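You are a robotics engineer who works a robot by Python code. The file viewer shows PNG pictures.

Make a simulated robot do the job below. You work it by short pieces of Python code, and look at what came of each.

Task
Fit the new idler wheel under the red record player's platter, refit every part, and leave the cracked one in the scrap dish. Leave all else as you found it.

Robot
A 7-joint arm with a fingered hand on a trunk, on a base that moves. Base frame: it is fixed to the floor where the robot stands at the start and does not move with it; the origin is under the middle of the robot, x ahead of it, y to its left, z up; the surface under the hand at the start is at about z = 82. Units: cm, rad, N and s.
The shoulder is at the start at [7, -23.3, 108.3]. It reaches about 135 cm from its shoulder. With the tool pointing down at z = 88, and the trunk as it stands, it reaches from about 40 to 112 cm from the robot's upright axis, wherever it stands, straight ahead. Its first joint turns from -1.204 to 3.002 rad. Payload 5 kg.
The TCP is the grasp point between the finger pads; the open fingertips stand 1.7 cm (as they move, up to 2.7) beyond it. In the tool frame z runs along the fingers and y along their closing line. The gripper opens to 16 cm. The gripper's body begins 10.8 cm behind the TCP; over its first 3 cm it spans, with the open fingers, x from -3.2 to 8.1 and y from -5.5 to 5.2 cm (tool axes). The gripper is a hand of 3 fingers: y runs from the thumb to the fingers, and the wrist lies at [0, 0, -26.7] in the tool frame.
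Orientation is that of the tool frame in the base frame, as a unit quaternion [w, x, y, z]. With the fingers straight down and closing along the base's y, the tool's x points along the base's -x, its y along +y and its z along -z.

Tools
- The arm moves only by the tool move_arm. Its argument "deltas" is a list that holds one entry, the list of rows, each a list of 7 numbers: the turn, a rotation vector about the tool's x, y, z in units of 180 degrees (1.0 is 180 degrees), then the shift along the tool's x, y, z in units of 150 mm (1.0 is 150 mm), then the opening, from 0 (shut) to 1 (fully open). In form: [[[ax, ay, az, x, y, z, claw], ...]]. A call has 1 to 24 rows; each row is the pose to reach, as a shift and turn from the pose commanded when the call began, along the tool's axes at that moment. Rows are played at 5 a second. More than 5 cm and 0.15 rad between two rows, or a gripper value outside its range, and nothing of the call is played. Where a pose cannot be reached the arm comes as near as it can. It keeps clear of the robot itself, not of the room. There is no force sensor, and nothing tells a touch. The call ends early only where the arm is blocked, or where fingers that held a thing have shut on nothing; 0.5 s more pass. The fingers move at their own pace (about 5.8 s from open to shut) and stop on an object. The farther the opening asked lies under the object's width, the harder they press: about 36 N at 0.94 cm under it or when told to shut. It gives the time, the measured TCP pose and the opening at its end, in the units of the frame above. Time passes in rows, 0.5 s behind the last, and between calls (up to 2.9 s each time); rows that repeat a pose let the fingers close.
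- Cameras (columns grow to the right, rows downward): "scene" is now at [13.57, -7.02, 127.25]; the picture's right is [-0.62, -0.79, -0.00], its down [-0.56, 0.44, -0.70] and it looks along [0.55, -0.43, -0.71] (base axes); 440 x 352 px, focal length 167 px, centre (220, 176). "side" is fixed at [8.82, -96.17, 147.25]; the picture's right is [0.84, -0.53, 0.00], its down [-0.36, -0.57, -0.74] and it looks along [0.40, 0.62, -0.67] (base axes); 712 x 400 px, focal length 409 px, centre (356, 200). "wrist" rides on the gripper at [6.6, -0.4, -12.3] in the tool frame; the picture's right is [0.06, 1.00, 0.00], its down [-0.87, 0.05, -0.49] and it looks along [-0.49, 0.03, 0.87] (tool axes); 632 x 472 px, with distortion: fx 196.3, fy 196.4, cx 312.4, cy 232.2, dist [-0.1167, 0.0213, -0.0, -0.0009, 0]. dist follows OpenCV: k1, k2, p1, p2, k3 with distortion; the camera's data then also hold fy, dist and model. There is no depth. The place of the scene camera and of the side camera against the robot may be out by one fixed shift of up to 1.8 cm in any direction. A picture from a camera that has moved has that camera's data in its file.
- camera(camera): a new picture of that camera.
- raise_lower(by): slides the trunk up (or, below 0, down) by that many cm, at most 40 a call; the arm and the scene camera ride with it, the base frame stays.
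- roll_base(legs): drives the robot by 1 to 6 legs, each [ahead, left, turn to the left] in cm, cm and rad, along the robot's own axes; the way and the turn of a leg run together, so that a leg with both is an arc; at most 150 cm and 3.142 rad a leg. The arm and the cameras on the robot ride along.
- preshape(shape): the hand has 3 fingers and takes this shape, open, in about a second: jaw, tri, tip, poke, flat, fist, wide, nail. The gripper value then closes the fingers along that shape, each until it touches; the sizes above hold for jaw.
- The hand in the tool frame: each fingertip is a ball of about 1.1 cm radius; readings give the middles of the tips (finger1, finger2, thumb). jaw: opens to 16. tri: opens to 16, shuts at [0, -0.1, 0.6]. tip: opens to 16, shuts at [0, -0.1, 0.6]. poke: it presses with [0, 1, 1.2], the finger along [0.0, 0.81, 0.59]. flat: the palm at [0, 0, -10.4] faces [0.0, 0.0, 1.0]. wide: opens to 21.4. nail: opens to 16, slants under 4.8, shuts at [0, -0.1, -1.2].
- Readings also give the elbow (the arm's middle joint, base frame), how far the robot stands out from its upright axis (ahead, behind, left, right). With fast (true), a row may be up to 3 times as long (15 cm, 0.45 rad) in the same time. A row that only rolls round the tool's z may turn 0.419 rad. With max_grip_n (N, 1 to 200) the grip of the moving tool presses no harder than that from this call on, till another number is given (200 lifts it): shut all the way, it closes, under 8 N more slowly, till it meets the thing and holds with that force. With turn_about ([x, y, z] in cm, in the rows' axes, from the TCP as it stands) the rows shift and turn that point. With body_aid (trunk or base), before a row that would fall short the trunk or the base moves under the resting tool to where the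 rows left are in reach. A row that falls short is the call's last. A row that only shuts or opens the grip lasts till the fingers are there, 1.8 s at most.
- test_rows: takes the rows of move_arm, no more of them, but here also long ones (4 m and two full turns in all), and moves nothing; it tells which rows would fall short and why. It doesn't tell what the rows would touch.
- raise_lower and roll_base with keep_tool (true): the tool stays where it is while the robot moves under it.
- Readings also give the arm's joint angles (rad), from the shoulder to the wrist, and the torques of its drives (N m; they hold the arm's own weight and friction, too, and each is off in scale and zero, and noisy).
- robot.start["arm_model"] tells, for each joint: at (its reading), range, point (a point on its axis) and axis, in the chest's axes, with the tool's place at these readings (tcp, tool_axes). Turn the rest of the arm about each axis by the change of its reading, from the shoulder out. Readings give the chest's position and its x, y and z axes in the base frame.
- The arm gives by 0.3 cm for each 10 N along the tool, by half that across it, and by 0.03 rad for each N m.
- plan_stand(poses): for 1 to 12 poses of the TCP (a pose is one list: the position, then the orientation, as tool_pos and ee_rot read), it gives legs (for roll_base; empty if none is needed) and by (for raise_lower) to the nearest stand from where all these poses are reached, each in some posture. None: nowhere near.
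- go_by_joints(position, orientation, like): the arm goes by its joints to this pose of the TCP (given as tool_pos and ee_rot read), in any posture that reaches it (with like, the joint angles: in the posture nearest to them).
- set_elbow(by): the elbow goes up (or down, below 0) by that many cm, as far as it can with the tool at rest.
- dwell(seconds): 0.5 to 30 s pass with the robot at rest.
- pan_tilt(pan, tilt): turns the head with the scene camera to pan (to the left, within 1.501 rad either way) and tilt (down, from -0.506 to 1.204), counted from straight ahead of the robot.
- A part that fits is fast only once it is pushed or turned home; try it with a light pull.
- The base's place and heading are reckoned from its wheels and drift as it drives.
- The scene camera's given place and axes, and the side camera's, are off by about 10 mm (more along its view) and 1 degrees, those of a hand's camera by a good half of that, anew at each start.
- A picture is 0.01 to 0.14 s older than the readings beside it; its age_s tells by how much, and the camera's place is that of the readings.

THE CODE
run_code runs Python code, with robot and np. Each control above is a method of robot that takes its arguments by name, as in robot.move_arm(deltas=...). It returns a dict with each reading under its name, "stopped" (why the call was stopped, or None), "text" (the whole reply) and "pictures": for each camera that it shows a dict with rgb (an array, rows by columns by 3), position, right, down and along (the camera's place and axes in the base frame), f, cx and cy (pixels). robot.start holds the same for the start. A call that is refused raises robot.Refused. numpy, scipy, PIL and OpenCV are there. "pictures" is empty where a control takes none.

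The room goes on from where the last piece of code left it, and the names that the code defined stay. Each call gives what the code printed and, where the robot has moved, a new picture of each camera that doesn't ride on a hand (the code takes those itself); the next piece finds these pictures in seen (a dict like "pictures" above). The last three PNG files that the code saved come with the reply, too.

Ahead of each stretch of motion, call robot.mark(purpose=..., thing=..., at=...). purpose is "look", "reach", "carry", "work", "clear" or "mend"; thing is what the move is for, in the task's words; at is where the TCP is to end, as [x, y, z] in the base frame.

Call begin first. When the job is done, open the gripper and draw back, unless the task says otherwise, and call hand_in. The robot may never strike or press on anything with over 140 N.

Request:
begin()

```text
The code runs in /workdir/runs/start0.
time: 0.0
tool_pos: [61.46, -39.93, 105.44]
ee_rot: [0.0, 0.0, 1.0, 0.0]
opening: 15.99
shape: jaw
fingertips: [[1.48, 8.97, 0.57], [-1.55, 8.99, 0.67], [-0.01, -9.24, 0.49]]
joint angles: [-0.237, 2.475, 0.379, 2.04, -1.086, 0.749, 0.956]
joint torques: [29.06, 23.89, 14.27, -11.38, 0.3, -0.25, 0.04]
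elbow: [20.8, -56.94, 151.16]
trunk travel left (down, up): [-47.3, 46.7]
robot x, y, heading: [-0.02, -0.22, 0.001]
stands out: [68.0, 28.0, 28.0, 67.5]
chest position: [0.2, -0.56, 108.25]
chest axes: [[1.0, 0.0, -0.0029], [0.0, 1.0, 0.0045], [0.0029, -0.0045, 1.0]]
head pan, tilt: [-0.667, 0.789]
at 0 s; pictures: scene, side
```

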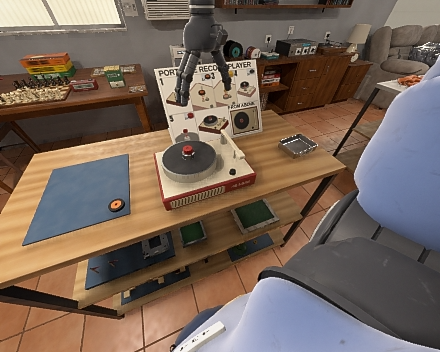

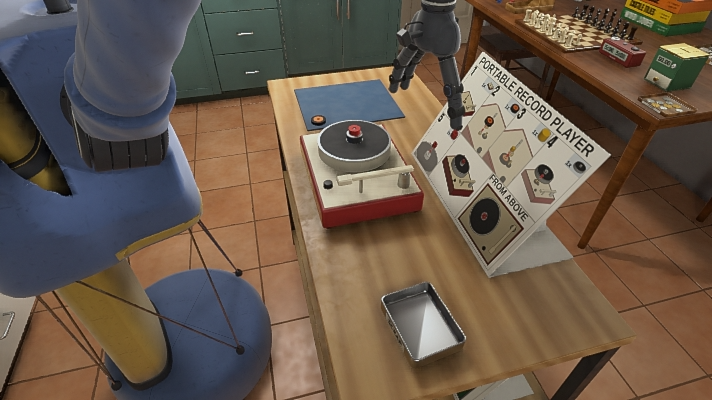

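```python
from PIL import Image
import cv2, json
print(robot.start.keys())
print(robot.start['arm_model'])
P={}
for c in ['scene','side','wrist']:
    r=robot.camera(camera=c)
    P[c]=r['pictures'][c]
    print({k:v for k,v in P[c].items() if k!='rgb'})
def save(img,name,box=None,s=1):
    im=Image.fromarray(np.asarray(img).astype(np.uint8))
    if box: im=im.crop(box)
    if s!=1: im=im.resize((int(im.width*s),int(im.height*s)),Image.LANCZOS)
    im.save(name)
save(P['wrist']['rgb'],'w.png',s=2)
save(P['scene']['rgb'],'sc.png',(130,40,290,220),6)
save(P['side']['rgb'],'si.png',(280,30,630,290),4)
```

```text
dict_keys(['stopped', 'text', 'time', 'tool_pos', 'ee_rot', 'opening', 'shape', 'fingertips', 'joint angles', 'joint torques', 'elbow', 'trunk travel left (down, up)', 'robot x, y, heading', 'stands out', 'chest position', 'chest axes', 'head pan, tilt', 'pictures', 'arm_model'])
{'at': [-0.23702, 2.47505, 0.37926, 2.03977, -1.08559, 0.74892, 0.95679], 'range': [[-1.15192, 2.96706], [-0.40143, 2.56563], [-2.56563, 2.56563], [0.03491, 2.51327], [-1.46608, 1.46608], [-2.00713, 2.00713], [-3.00197, 3.00197]], 'point': [[6.69, -14.04, 0.14], [6.69, -22.84, 0.18], [9.76, -33.19, 13.1], [20.54, -56.26, 43.29], [55.48, -35.04, 31.39], [60.76, -38.78, 24.55], [60.79, -38.83, 19.05]], 'axis': [[0.0, -1.0, 0.0045], [-0.9727, 0.0011, 0.232], [0.1823, -0.6148, 0.7673], [-0.2269, 0.733, 0.6412], [0.595, -0.4169, 0.6871], [0.5761, 0.8173, -0.003], [0.0054, -0.0075, -1.0]], 'slides': [False, False, False, False, False, False, False], 'tcp': [60.91, -38.98, -2.12], 'tool_axes': [[-1.0, 0.0, -0.0054], [0.0, 1.0, -0.0075], [0.0054, -0.0075, -1.0]]}
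{'position': array([ 13.57,  -7.02, 127.25]), 'right': array([-0.6179, -0.7863, -0.0018]), 'down': array([-0.5602,  0.4418, -0.7007]), 'along': array([ 0.5517, -0.432 , -0.7134]), 'f': 167.4, 'cx': 220.0, 'cy': 176.0, 'age_s': 0.04}
{'position': array([  8.82, -96.17, 147.25]), 'right': array([ 0.8449, -0.5349,  0.    ]), 'down': array([-0.3605, -0.5694, -0.7388]), 'along': array([ 0.3952,  0.6243, -0.6739]), 'f': 409.3, 'cx': 356.0, 'cy': 200.0, 'age_s': 0.03}
{'position': array([ 54.97, -40.56, 117.62]), 'right': array([-0.0621,  0.9981,  0.0014]), 'down': array([0.8691, 0.0533, 0.4919]), 'along': array([ 0.4909,  0.0318, -0.8706]), 'f': 196.3, 'cx': 312.4, 'cy': 232.2, 'fy': 196.4, 'dist': array([-0.1167,  0.0213, -0.    , -0.0009,  0.    ]), 'model': 'radial', 'age_s': 0.024}
at 0 s; pictures: w.png, sc.png, si.png
```

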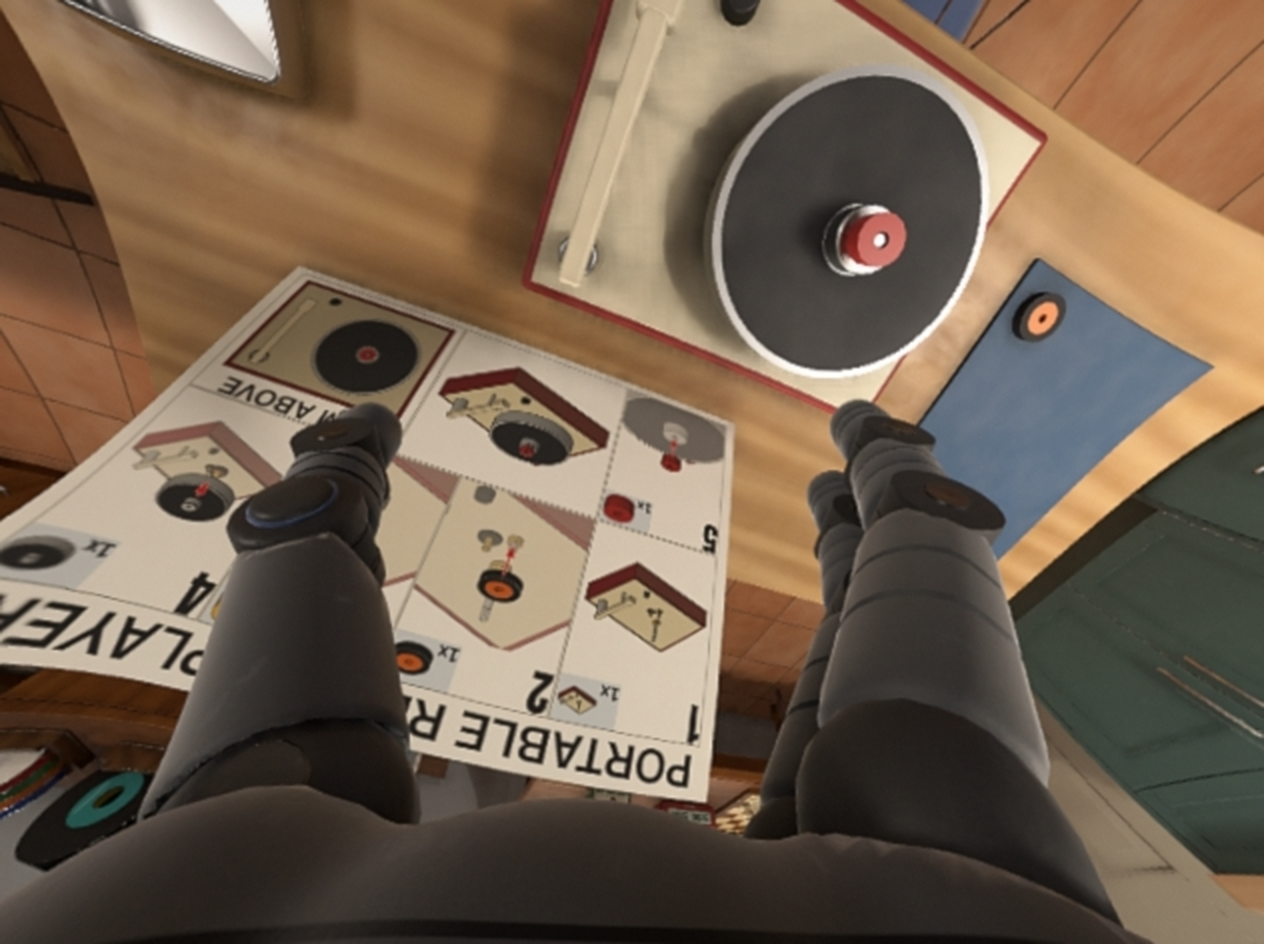

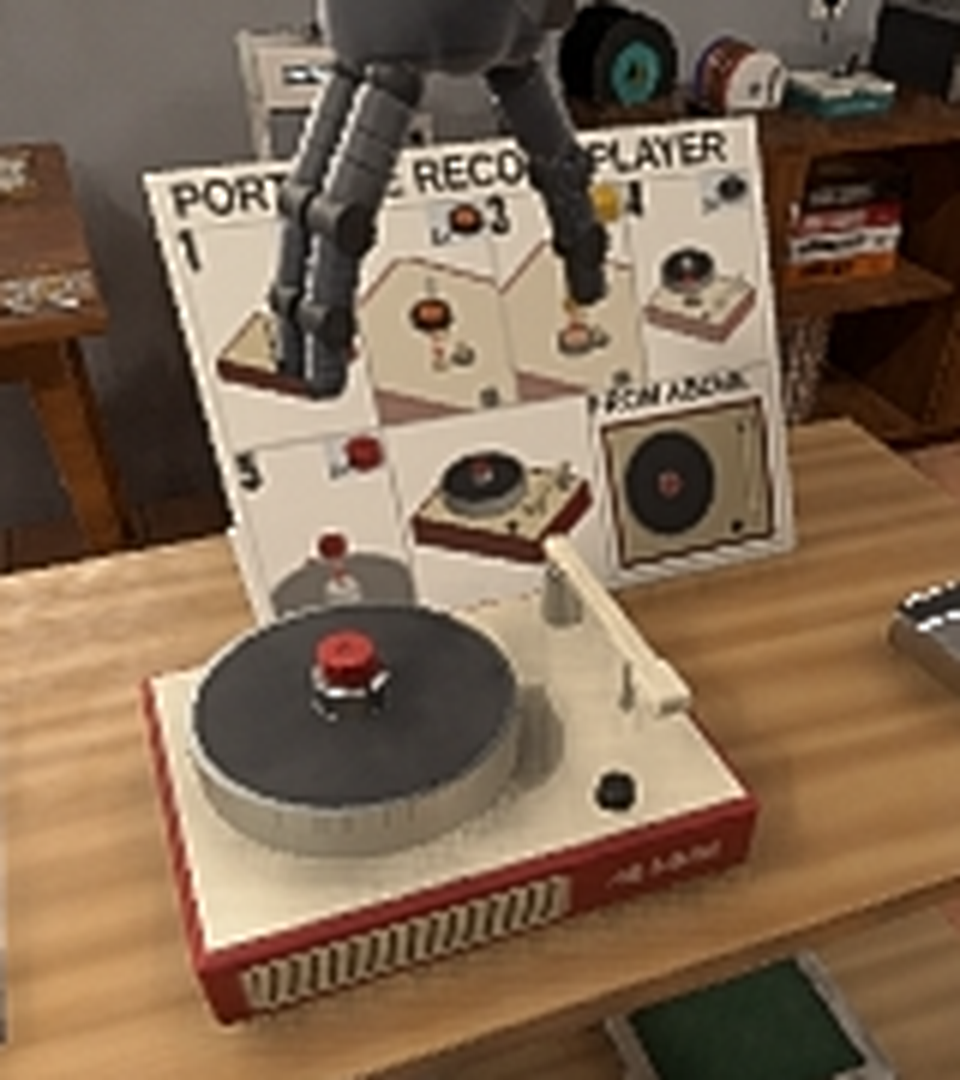

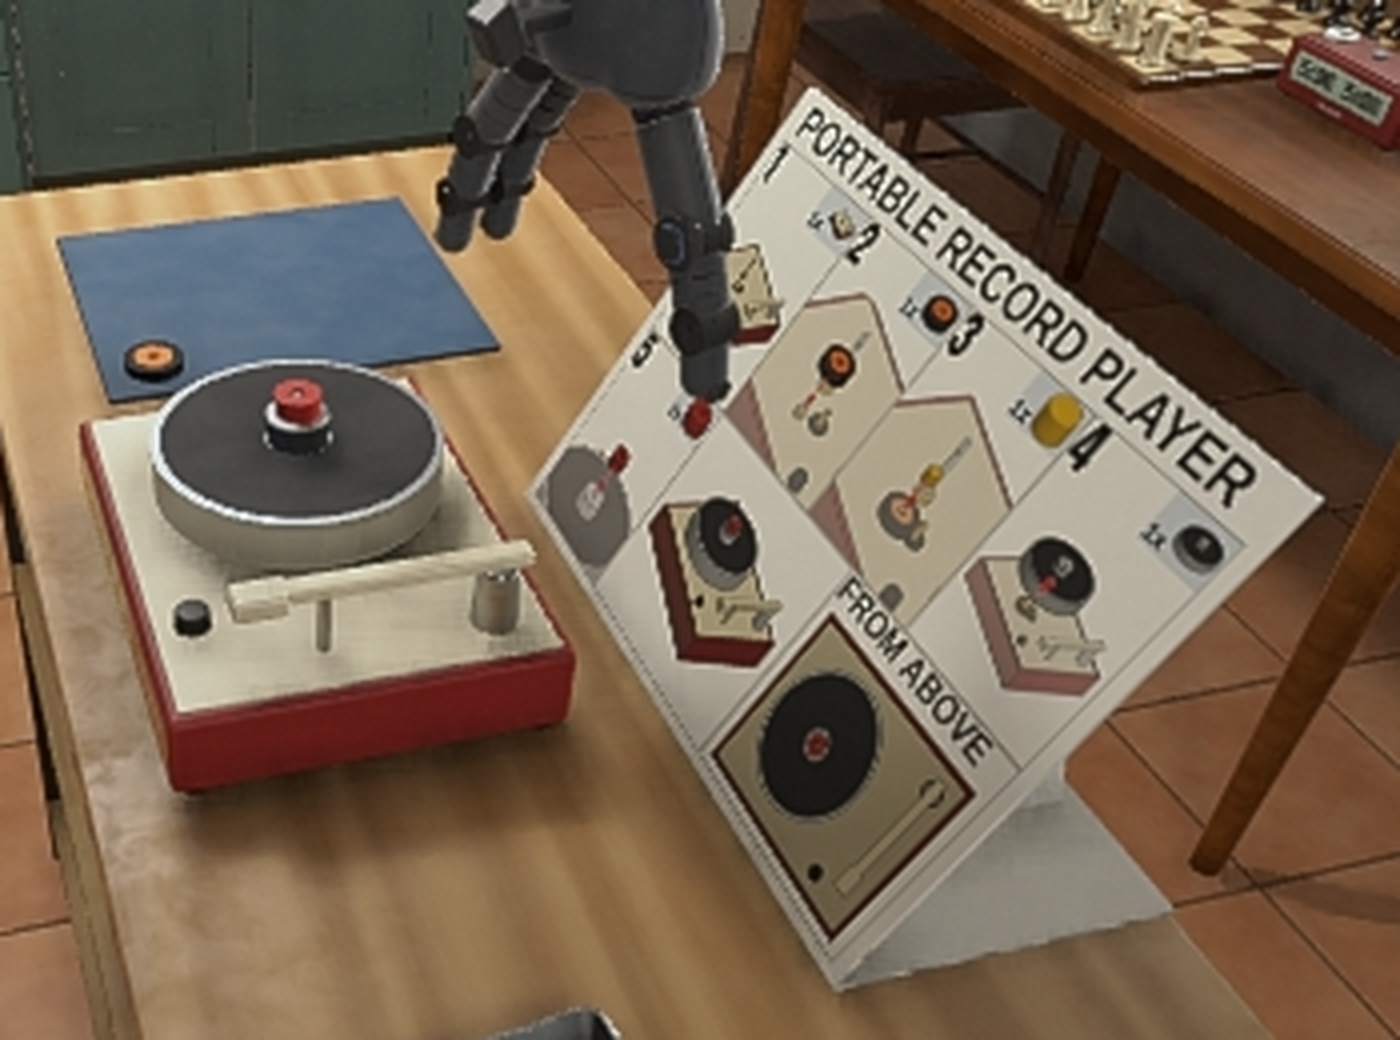

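```python
def avg(c,n=6):
    L=[robot.camera(camera=c)['pictures'][c] for _ in range(n)]
    p=dict(L[-1]); p['rgb']=np.mean([np.asarray(l['rgb'],float) for l in L],0)
    return p
P0={c:avg(c) for c in ['scene','side','wrist']}
im=P0['wrist']['rgb'][::-1,::-1]
save(im,'w.png',(632-380,472-400,632-180,472-150),5)
save(P0['side']['rgb'],'si.png',(400,70,610,270),6)
save(P0['wrist']['rgb'],'w2.png',(340,20,560,210),6)
```

```text
at 0 s; pictures: w.png, si.png, w2.png
```

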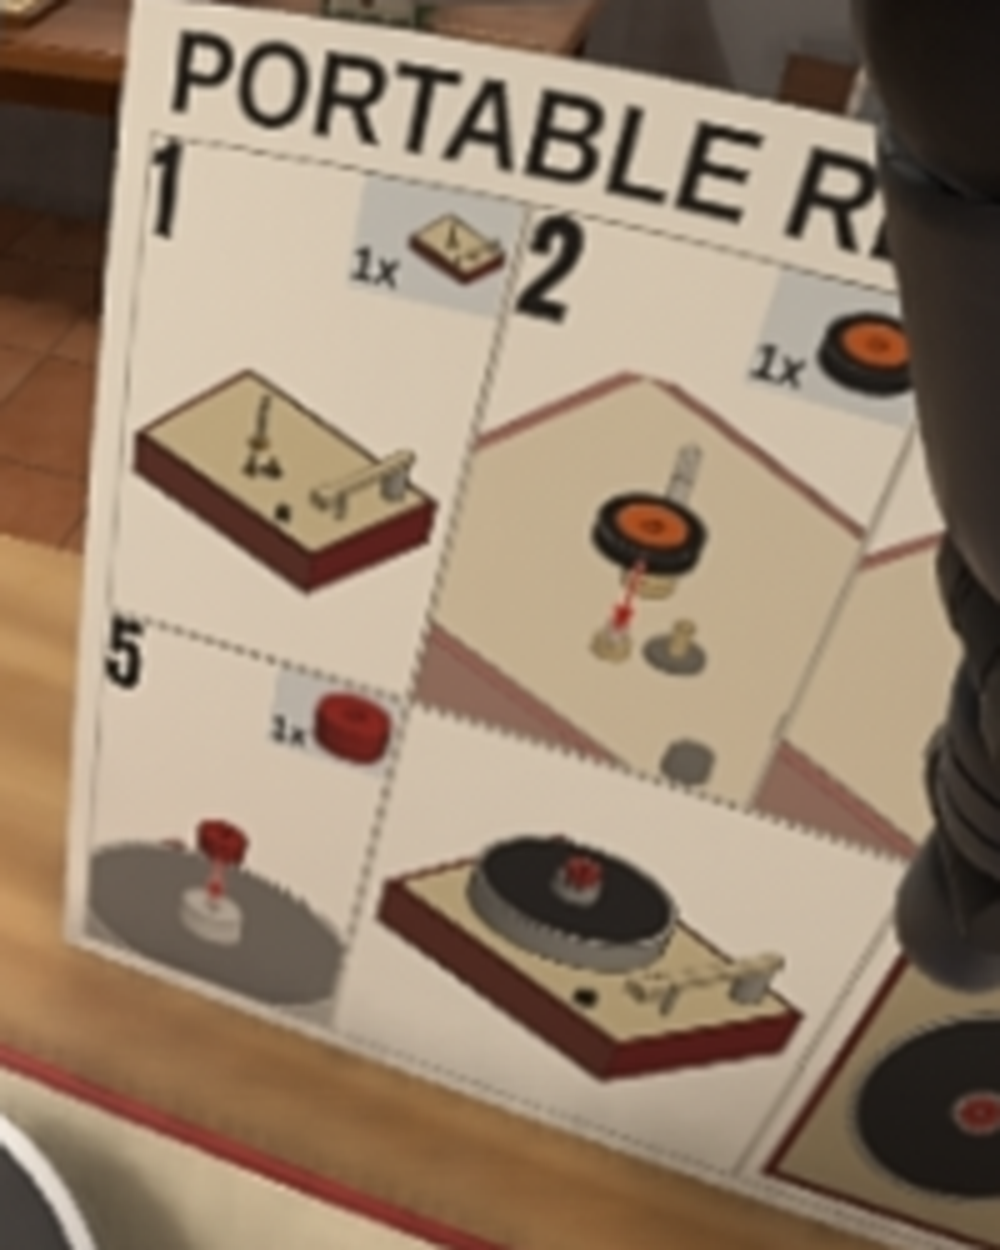

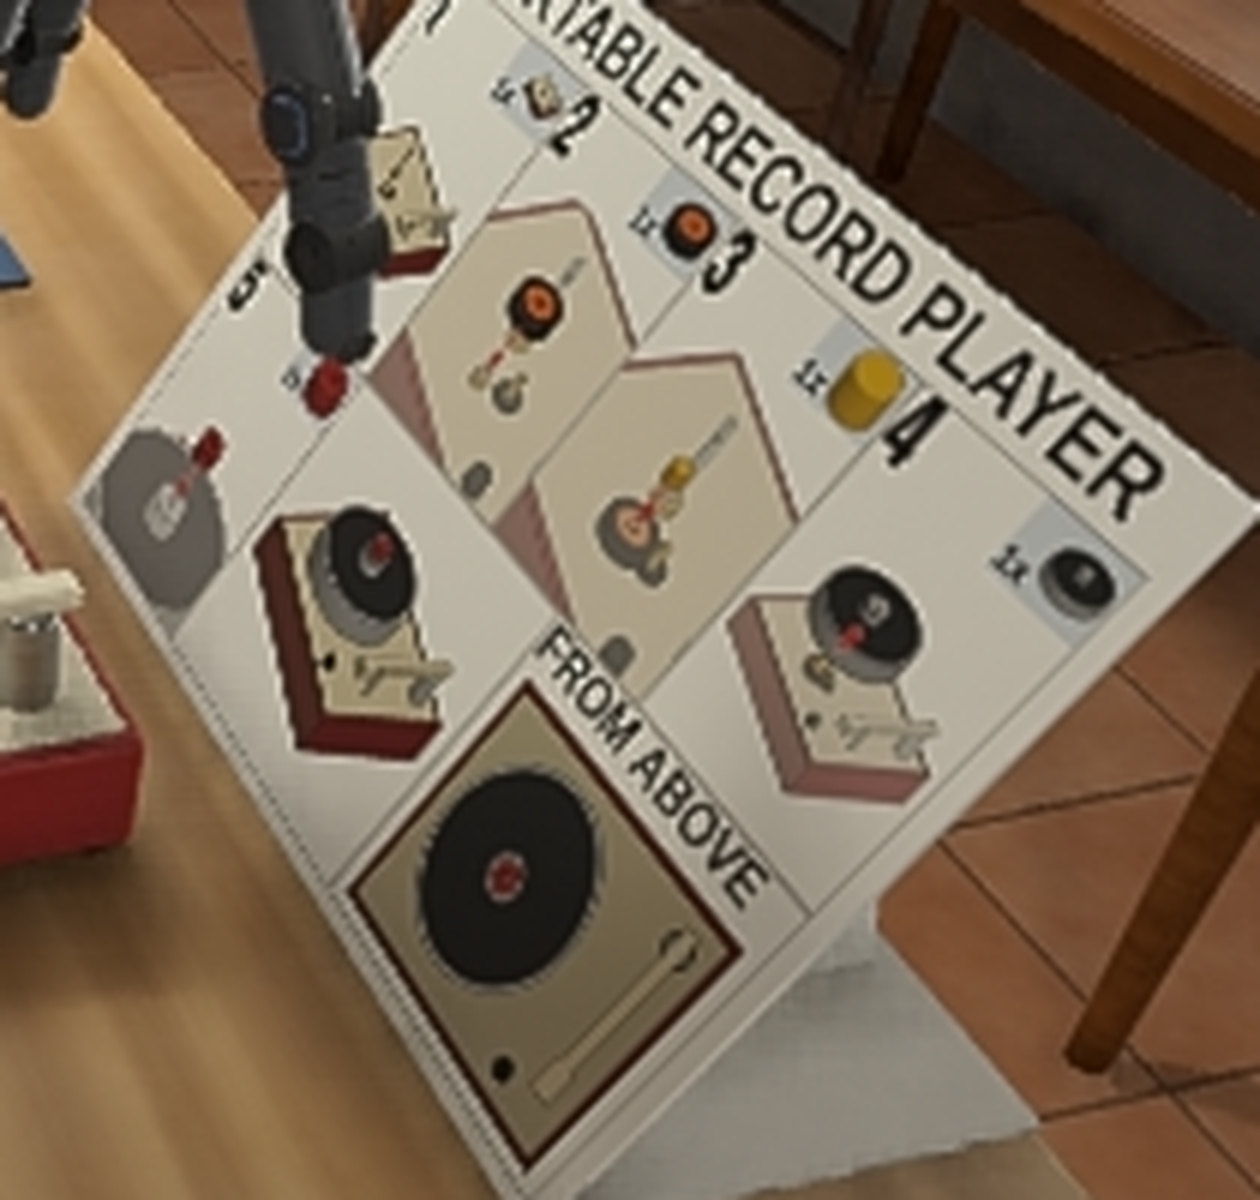

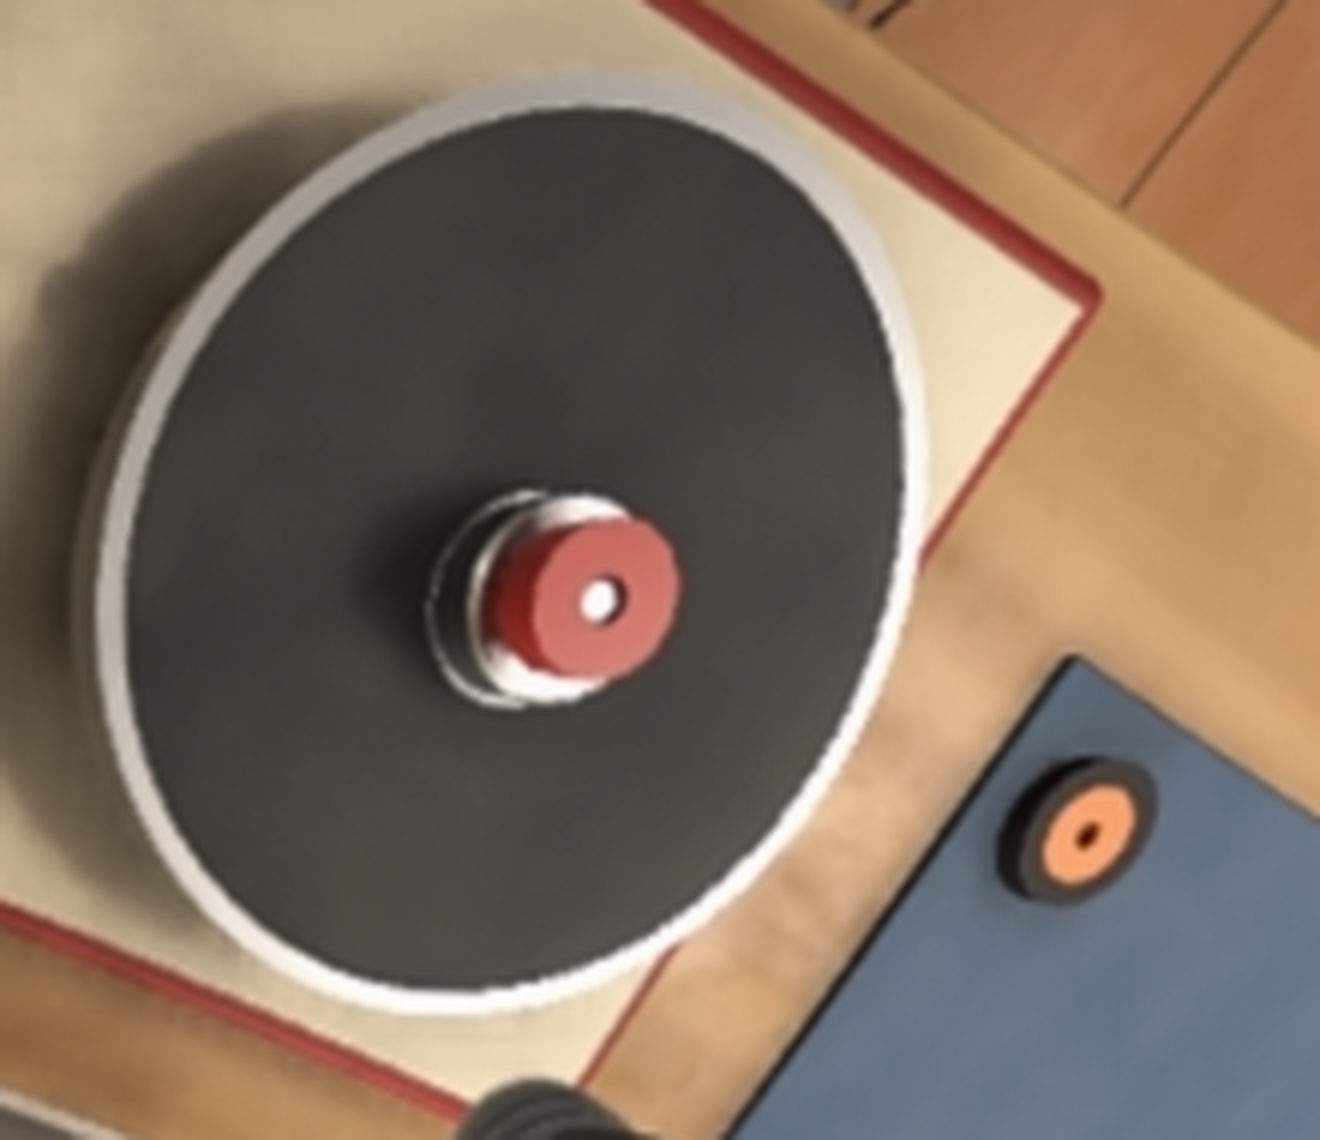

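```python
from PIL import ImageDraw
from scipy.spatial.transform import Rotation as Rot
from scipy.optimize import least_squares
def grid(img,name,box,s,step=10,pts=None,gain=1.0,lines=None):
    a=np.clip(np.asarray(img,float)*gain,0,255)
    im=Image.fromarray(a.astype(np.uint8)).crop(box)
    im=im.resize((int(im.width*s),int(im.height*s)),Image.BICUBIC)
    d=ImageDraw.Draw(im)
    if step:
        for x in range((box[0]//step+1)*step,box[2],step):
            X=(x-box[0])*s; d.line([X,0,X,8],fill=(0,255,0)); d.text((X+2,8),str(x),fill=(0,255,0))
            for y in range((box[1]//step+1)*step,box[3],step):
                Y=(y-box[1])*s; d.point([(X,Y),(X+1,Y),(X-1,Y),(X,Y+1),(X,Y-1)],fill=(0,255,0))
        for y in range((box[1]//step+1)*step,box[3],step):
            Y=(y-box[1])*s; d.line([0,Y,8,Y],fill=(0,255,0)); d.text((10,Y-4),str(y),fill=(0,255,0))
    if pts is not None:
        for p in pts:
            X=(p[0]-box[0])*s;Y=(p[1]-box[1])*s
            d.ellipse([X-1.5,Y-1.5,X+1.5,Y+1.5],fill=(0,255,255))
    if lines is not None:
        for L in lines:
            d.line([((p[0]-box[0])*s,(p[1]-box[1])*s) for p in L],fill=(0,255,255),width=1)
    im.save(name)
grid(P0['scene']['rgb'],'a.png',(10,120,170,260),8)
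grid(P0['scene']['rgb'],'b.png',(145,55,325,220),7)
grid(P0['side']['rgb'],'c.png',(280,70,440,235),8)
```

```text
at 0 s; pictures: a.png, b.png, c.png
```

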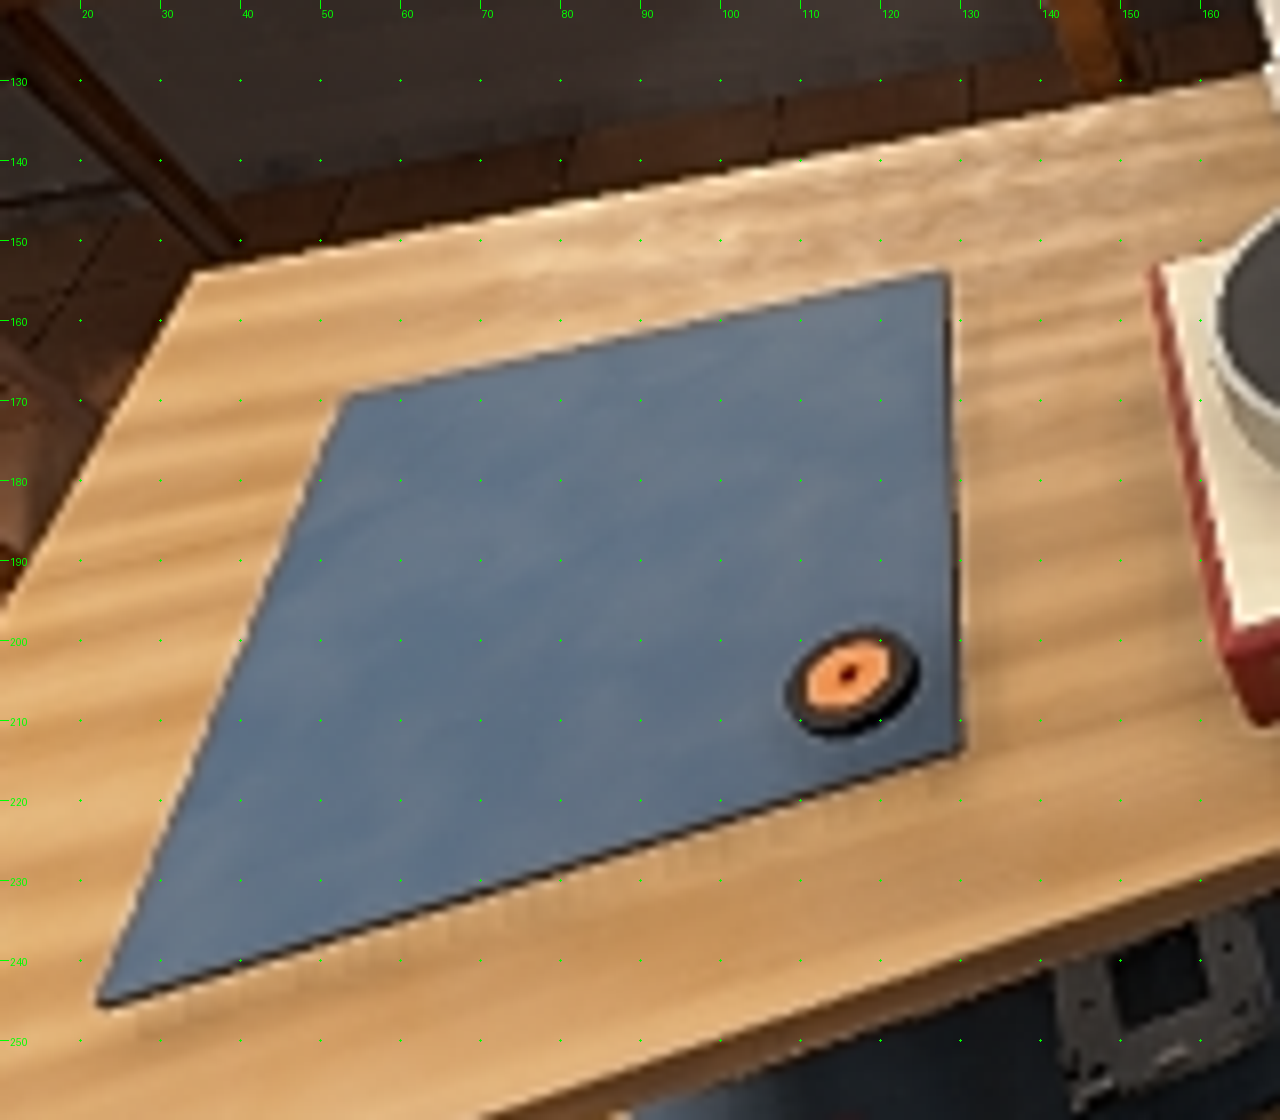

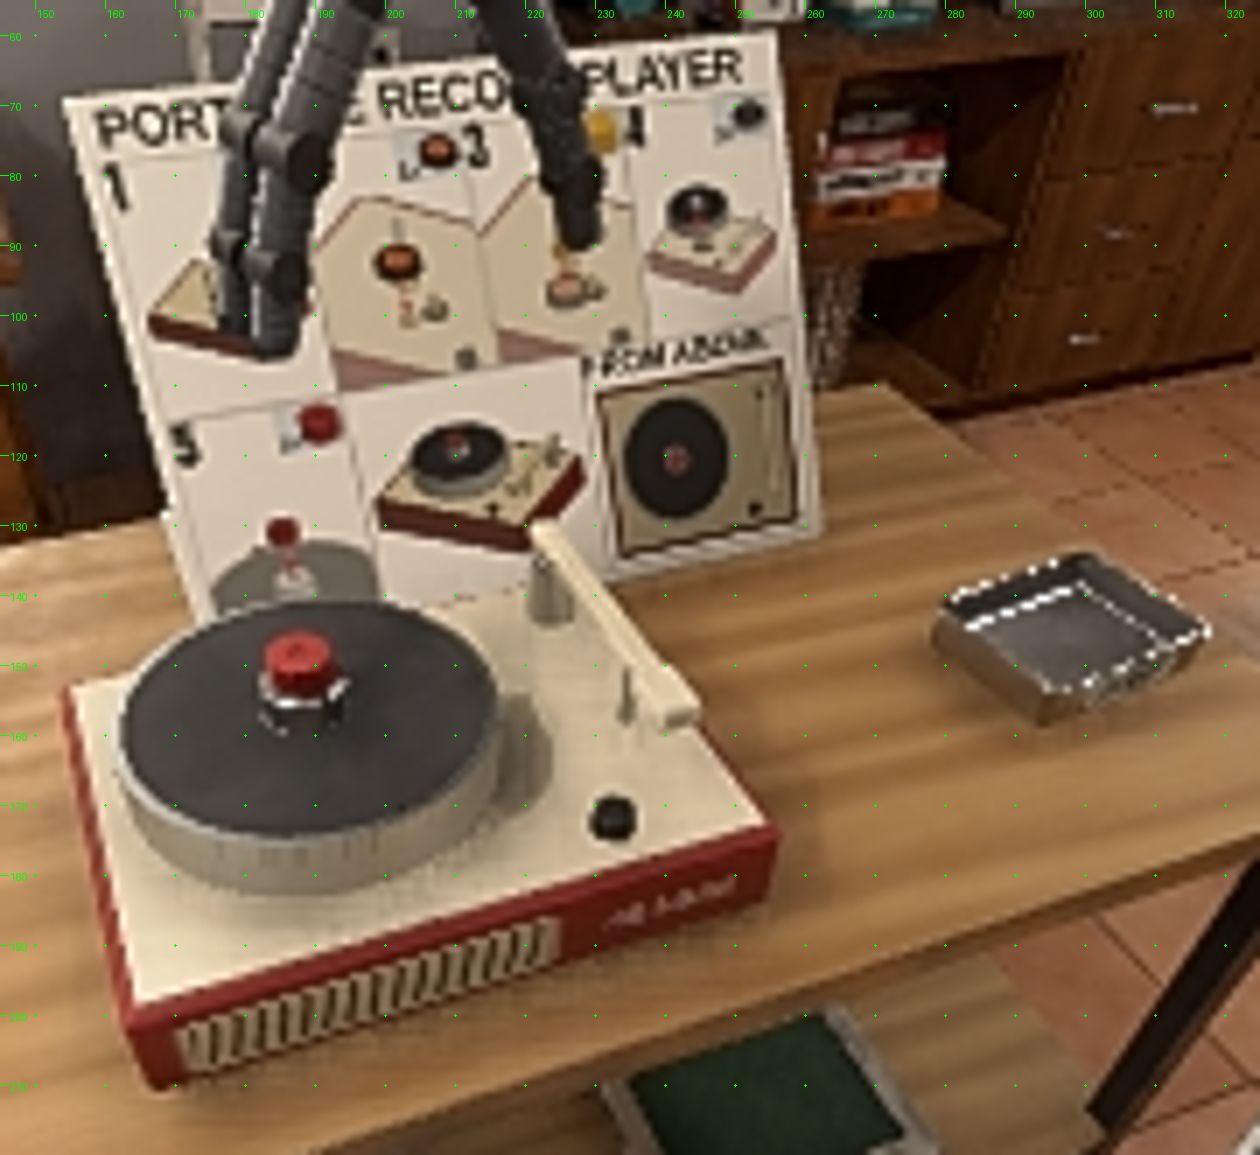

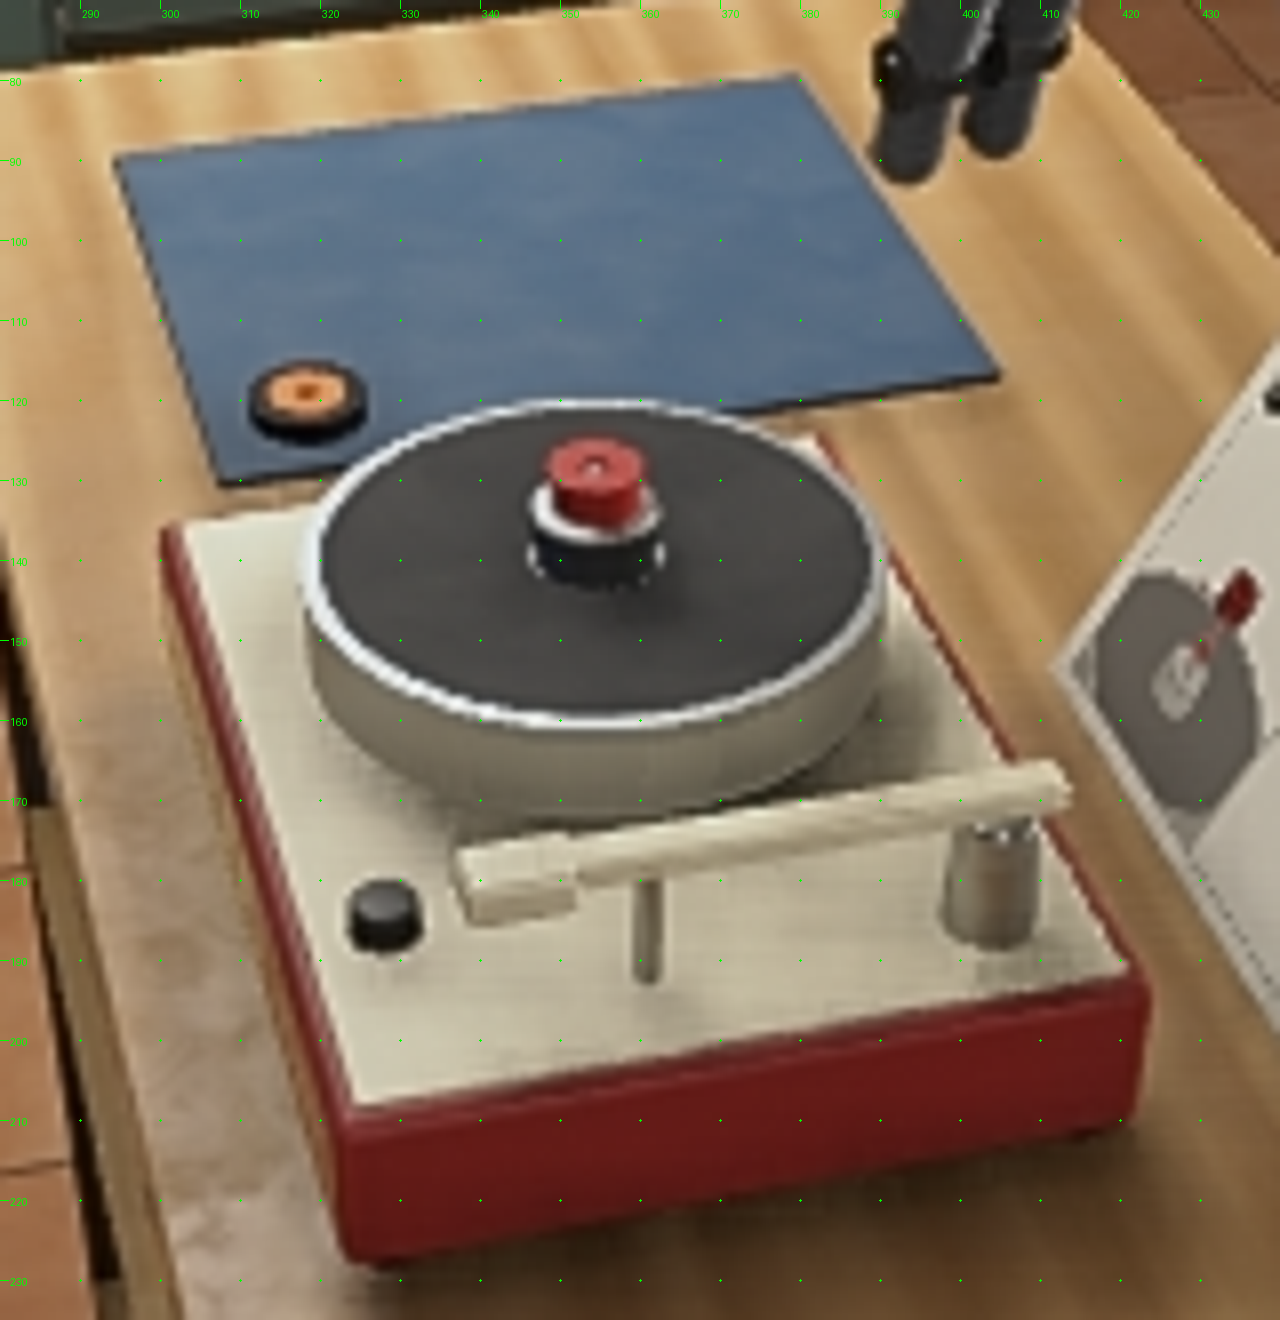

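```python
grid(P0['wrist']['rgb'],'a.png',(400,50,620,280),6)
grid(P0['wrist']['rgb'],'b.png',(130,0,400,240),5)
grid(P0['side']['rgb'],'c.png',(370,40,650,380),4)
```

```text
at 0 s; pictures: a.png, b.png, c.png
```

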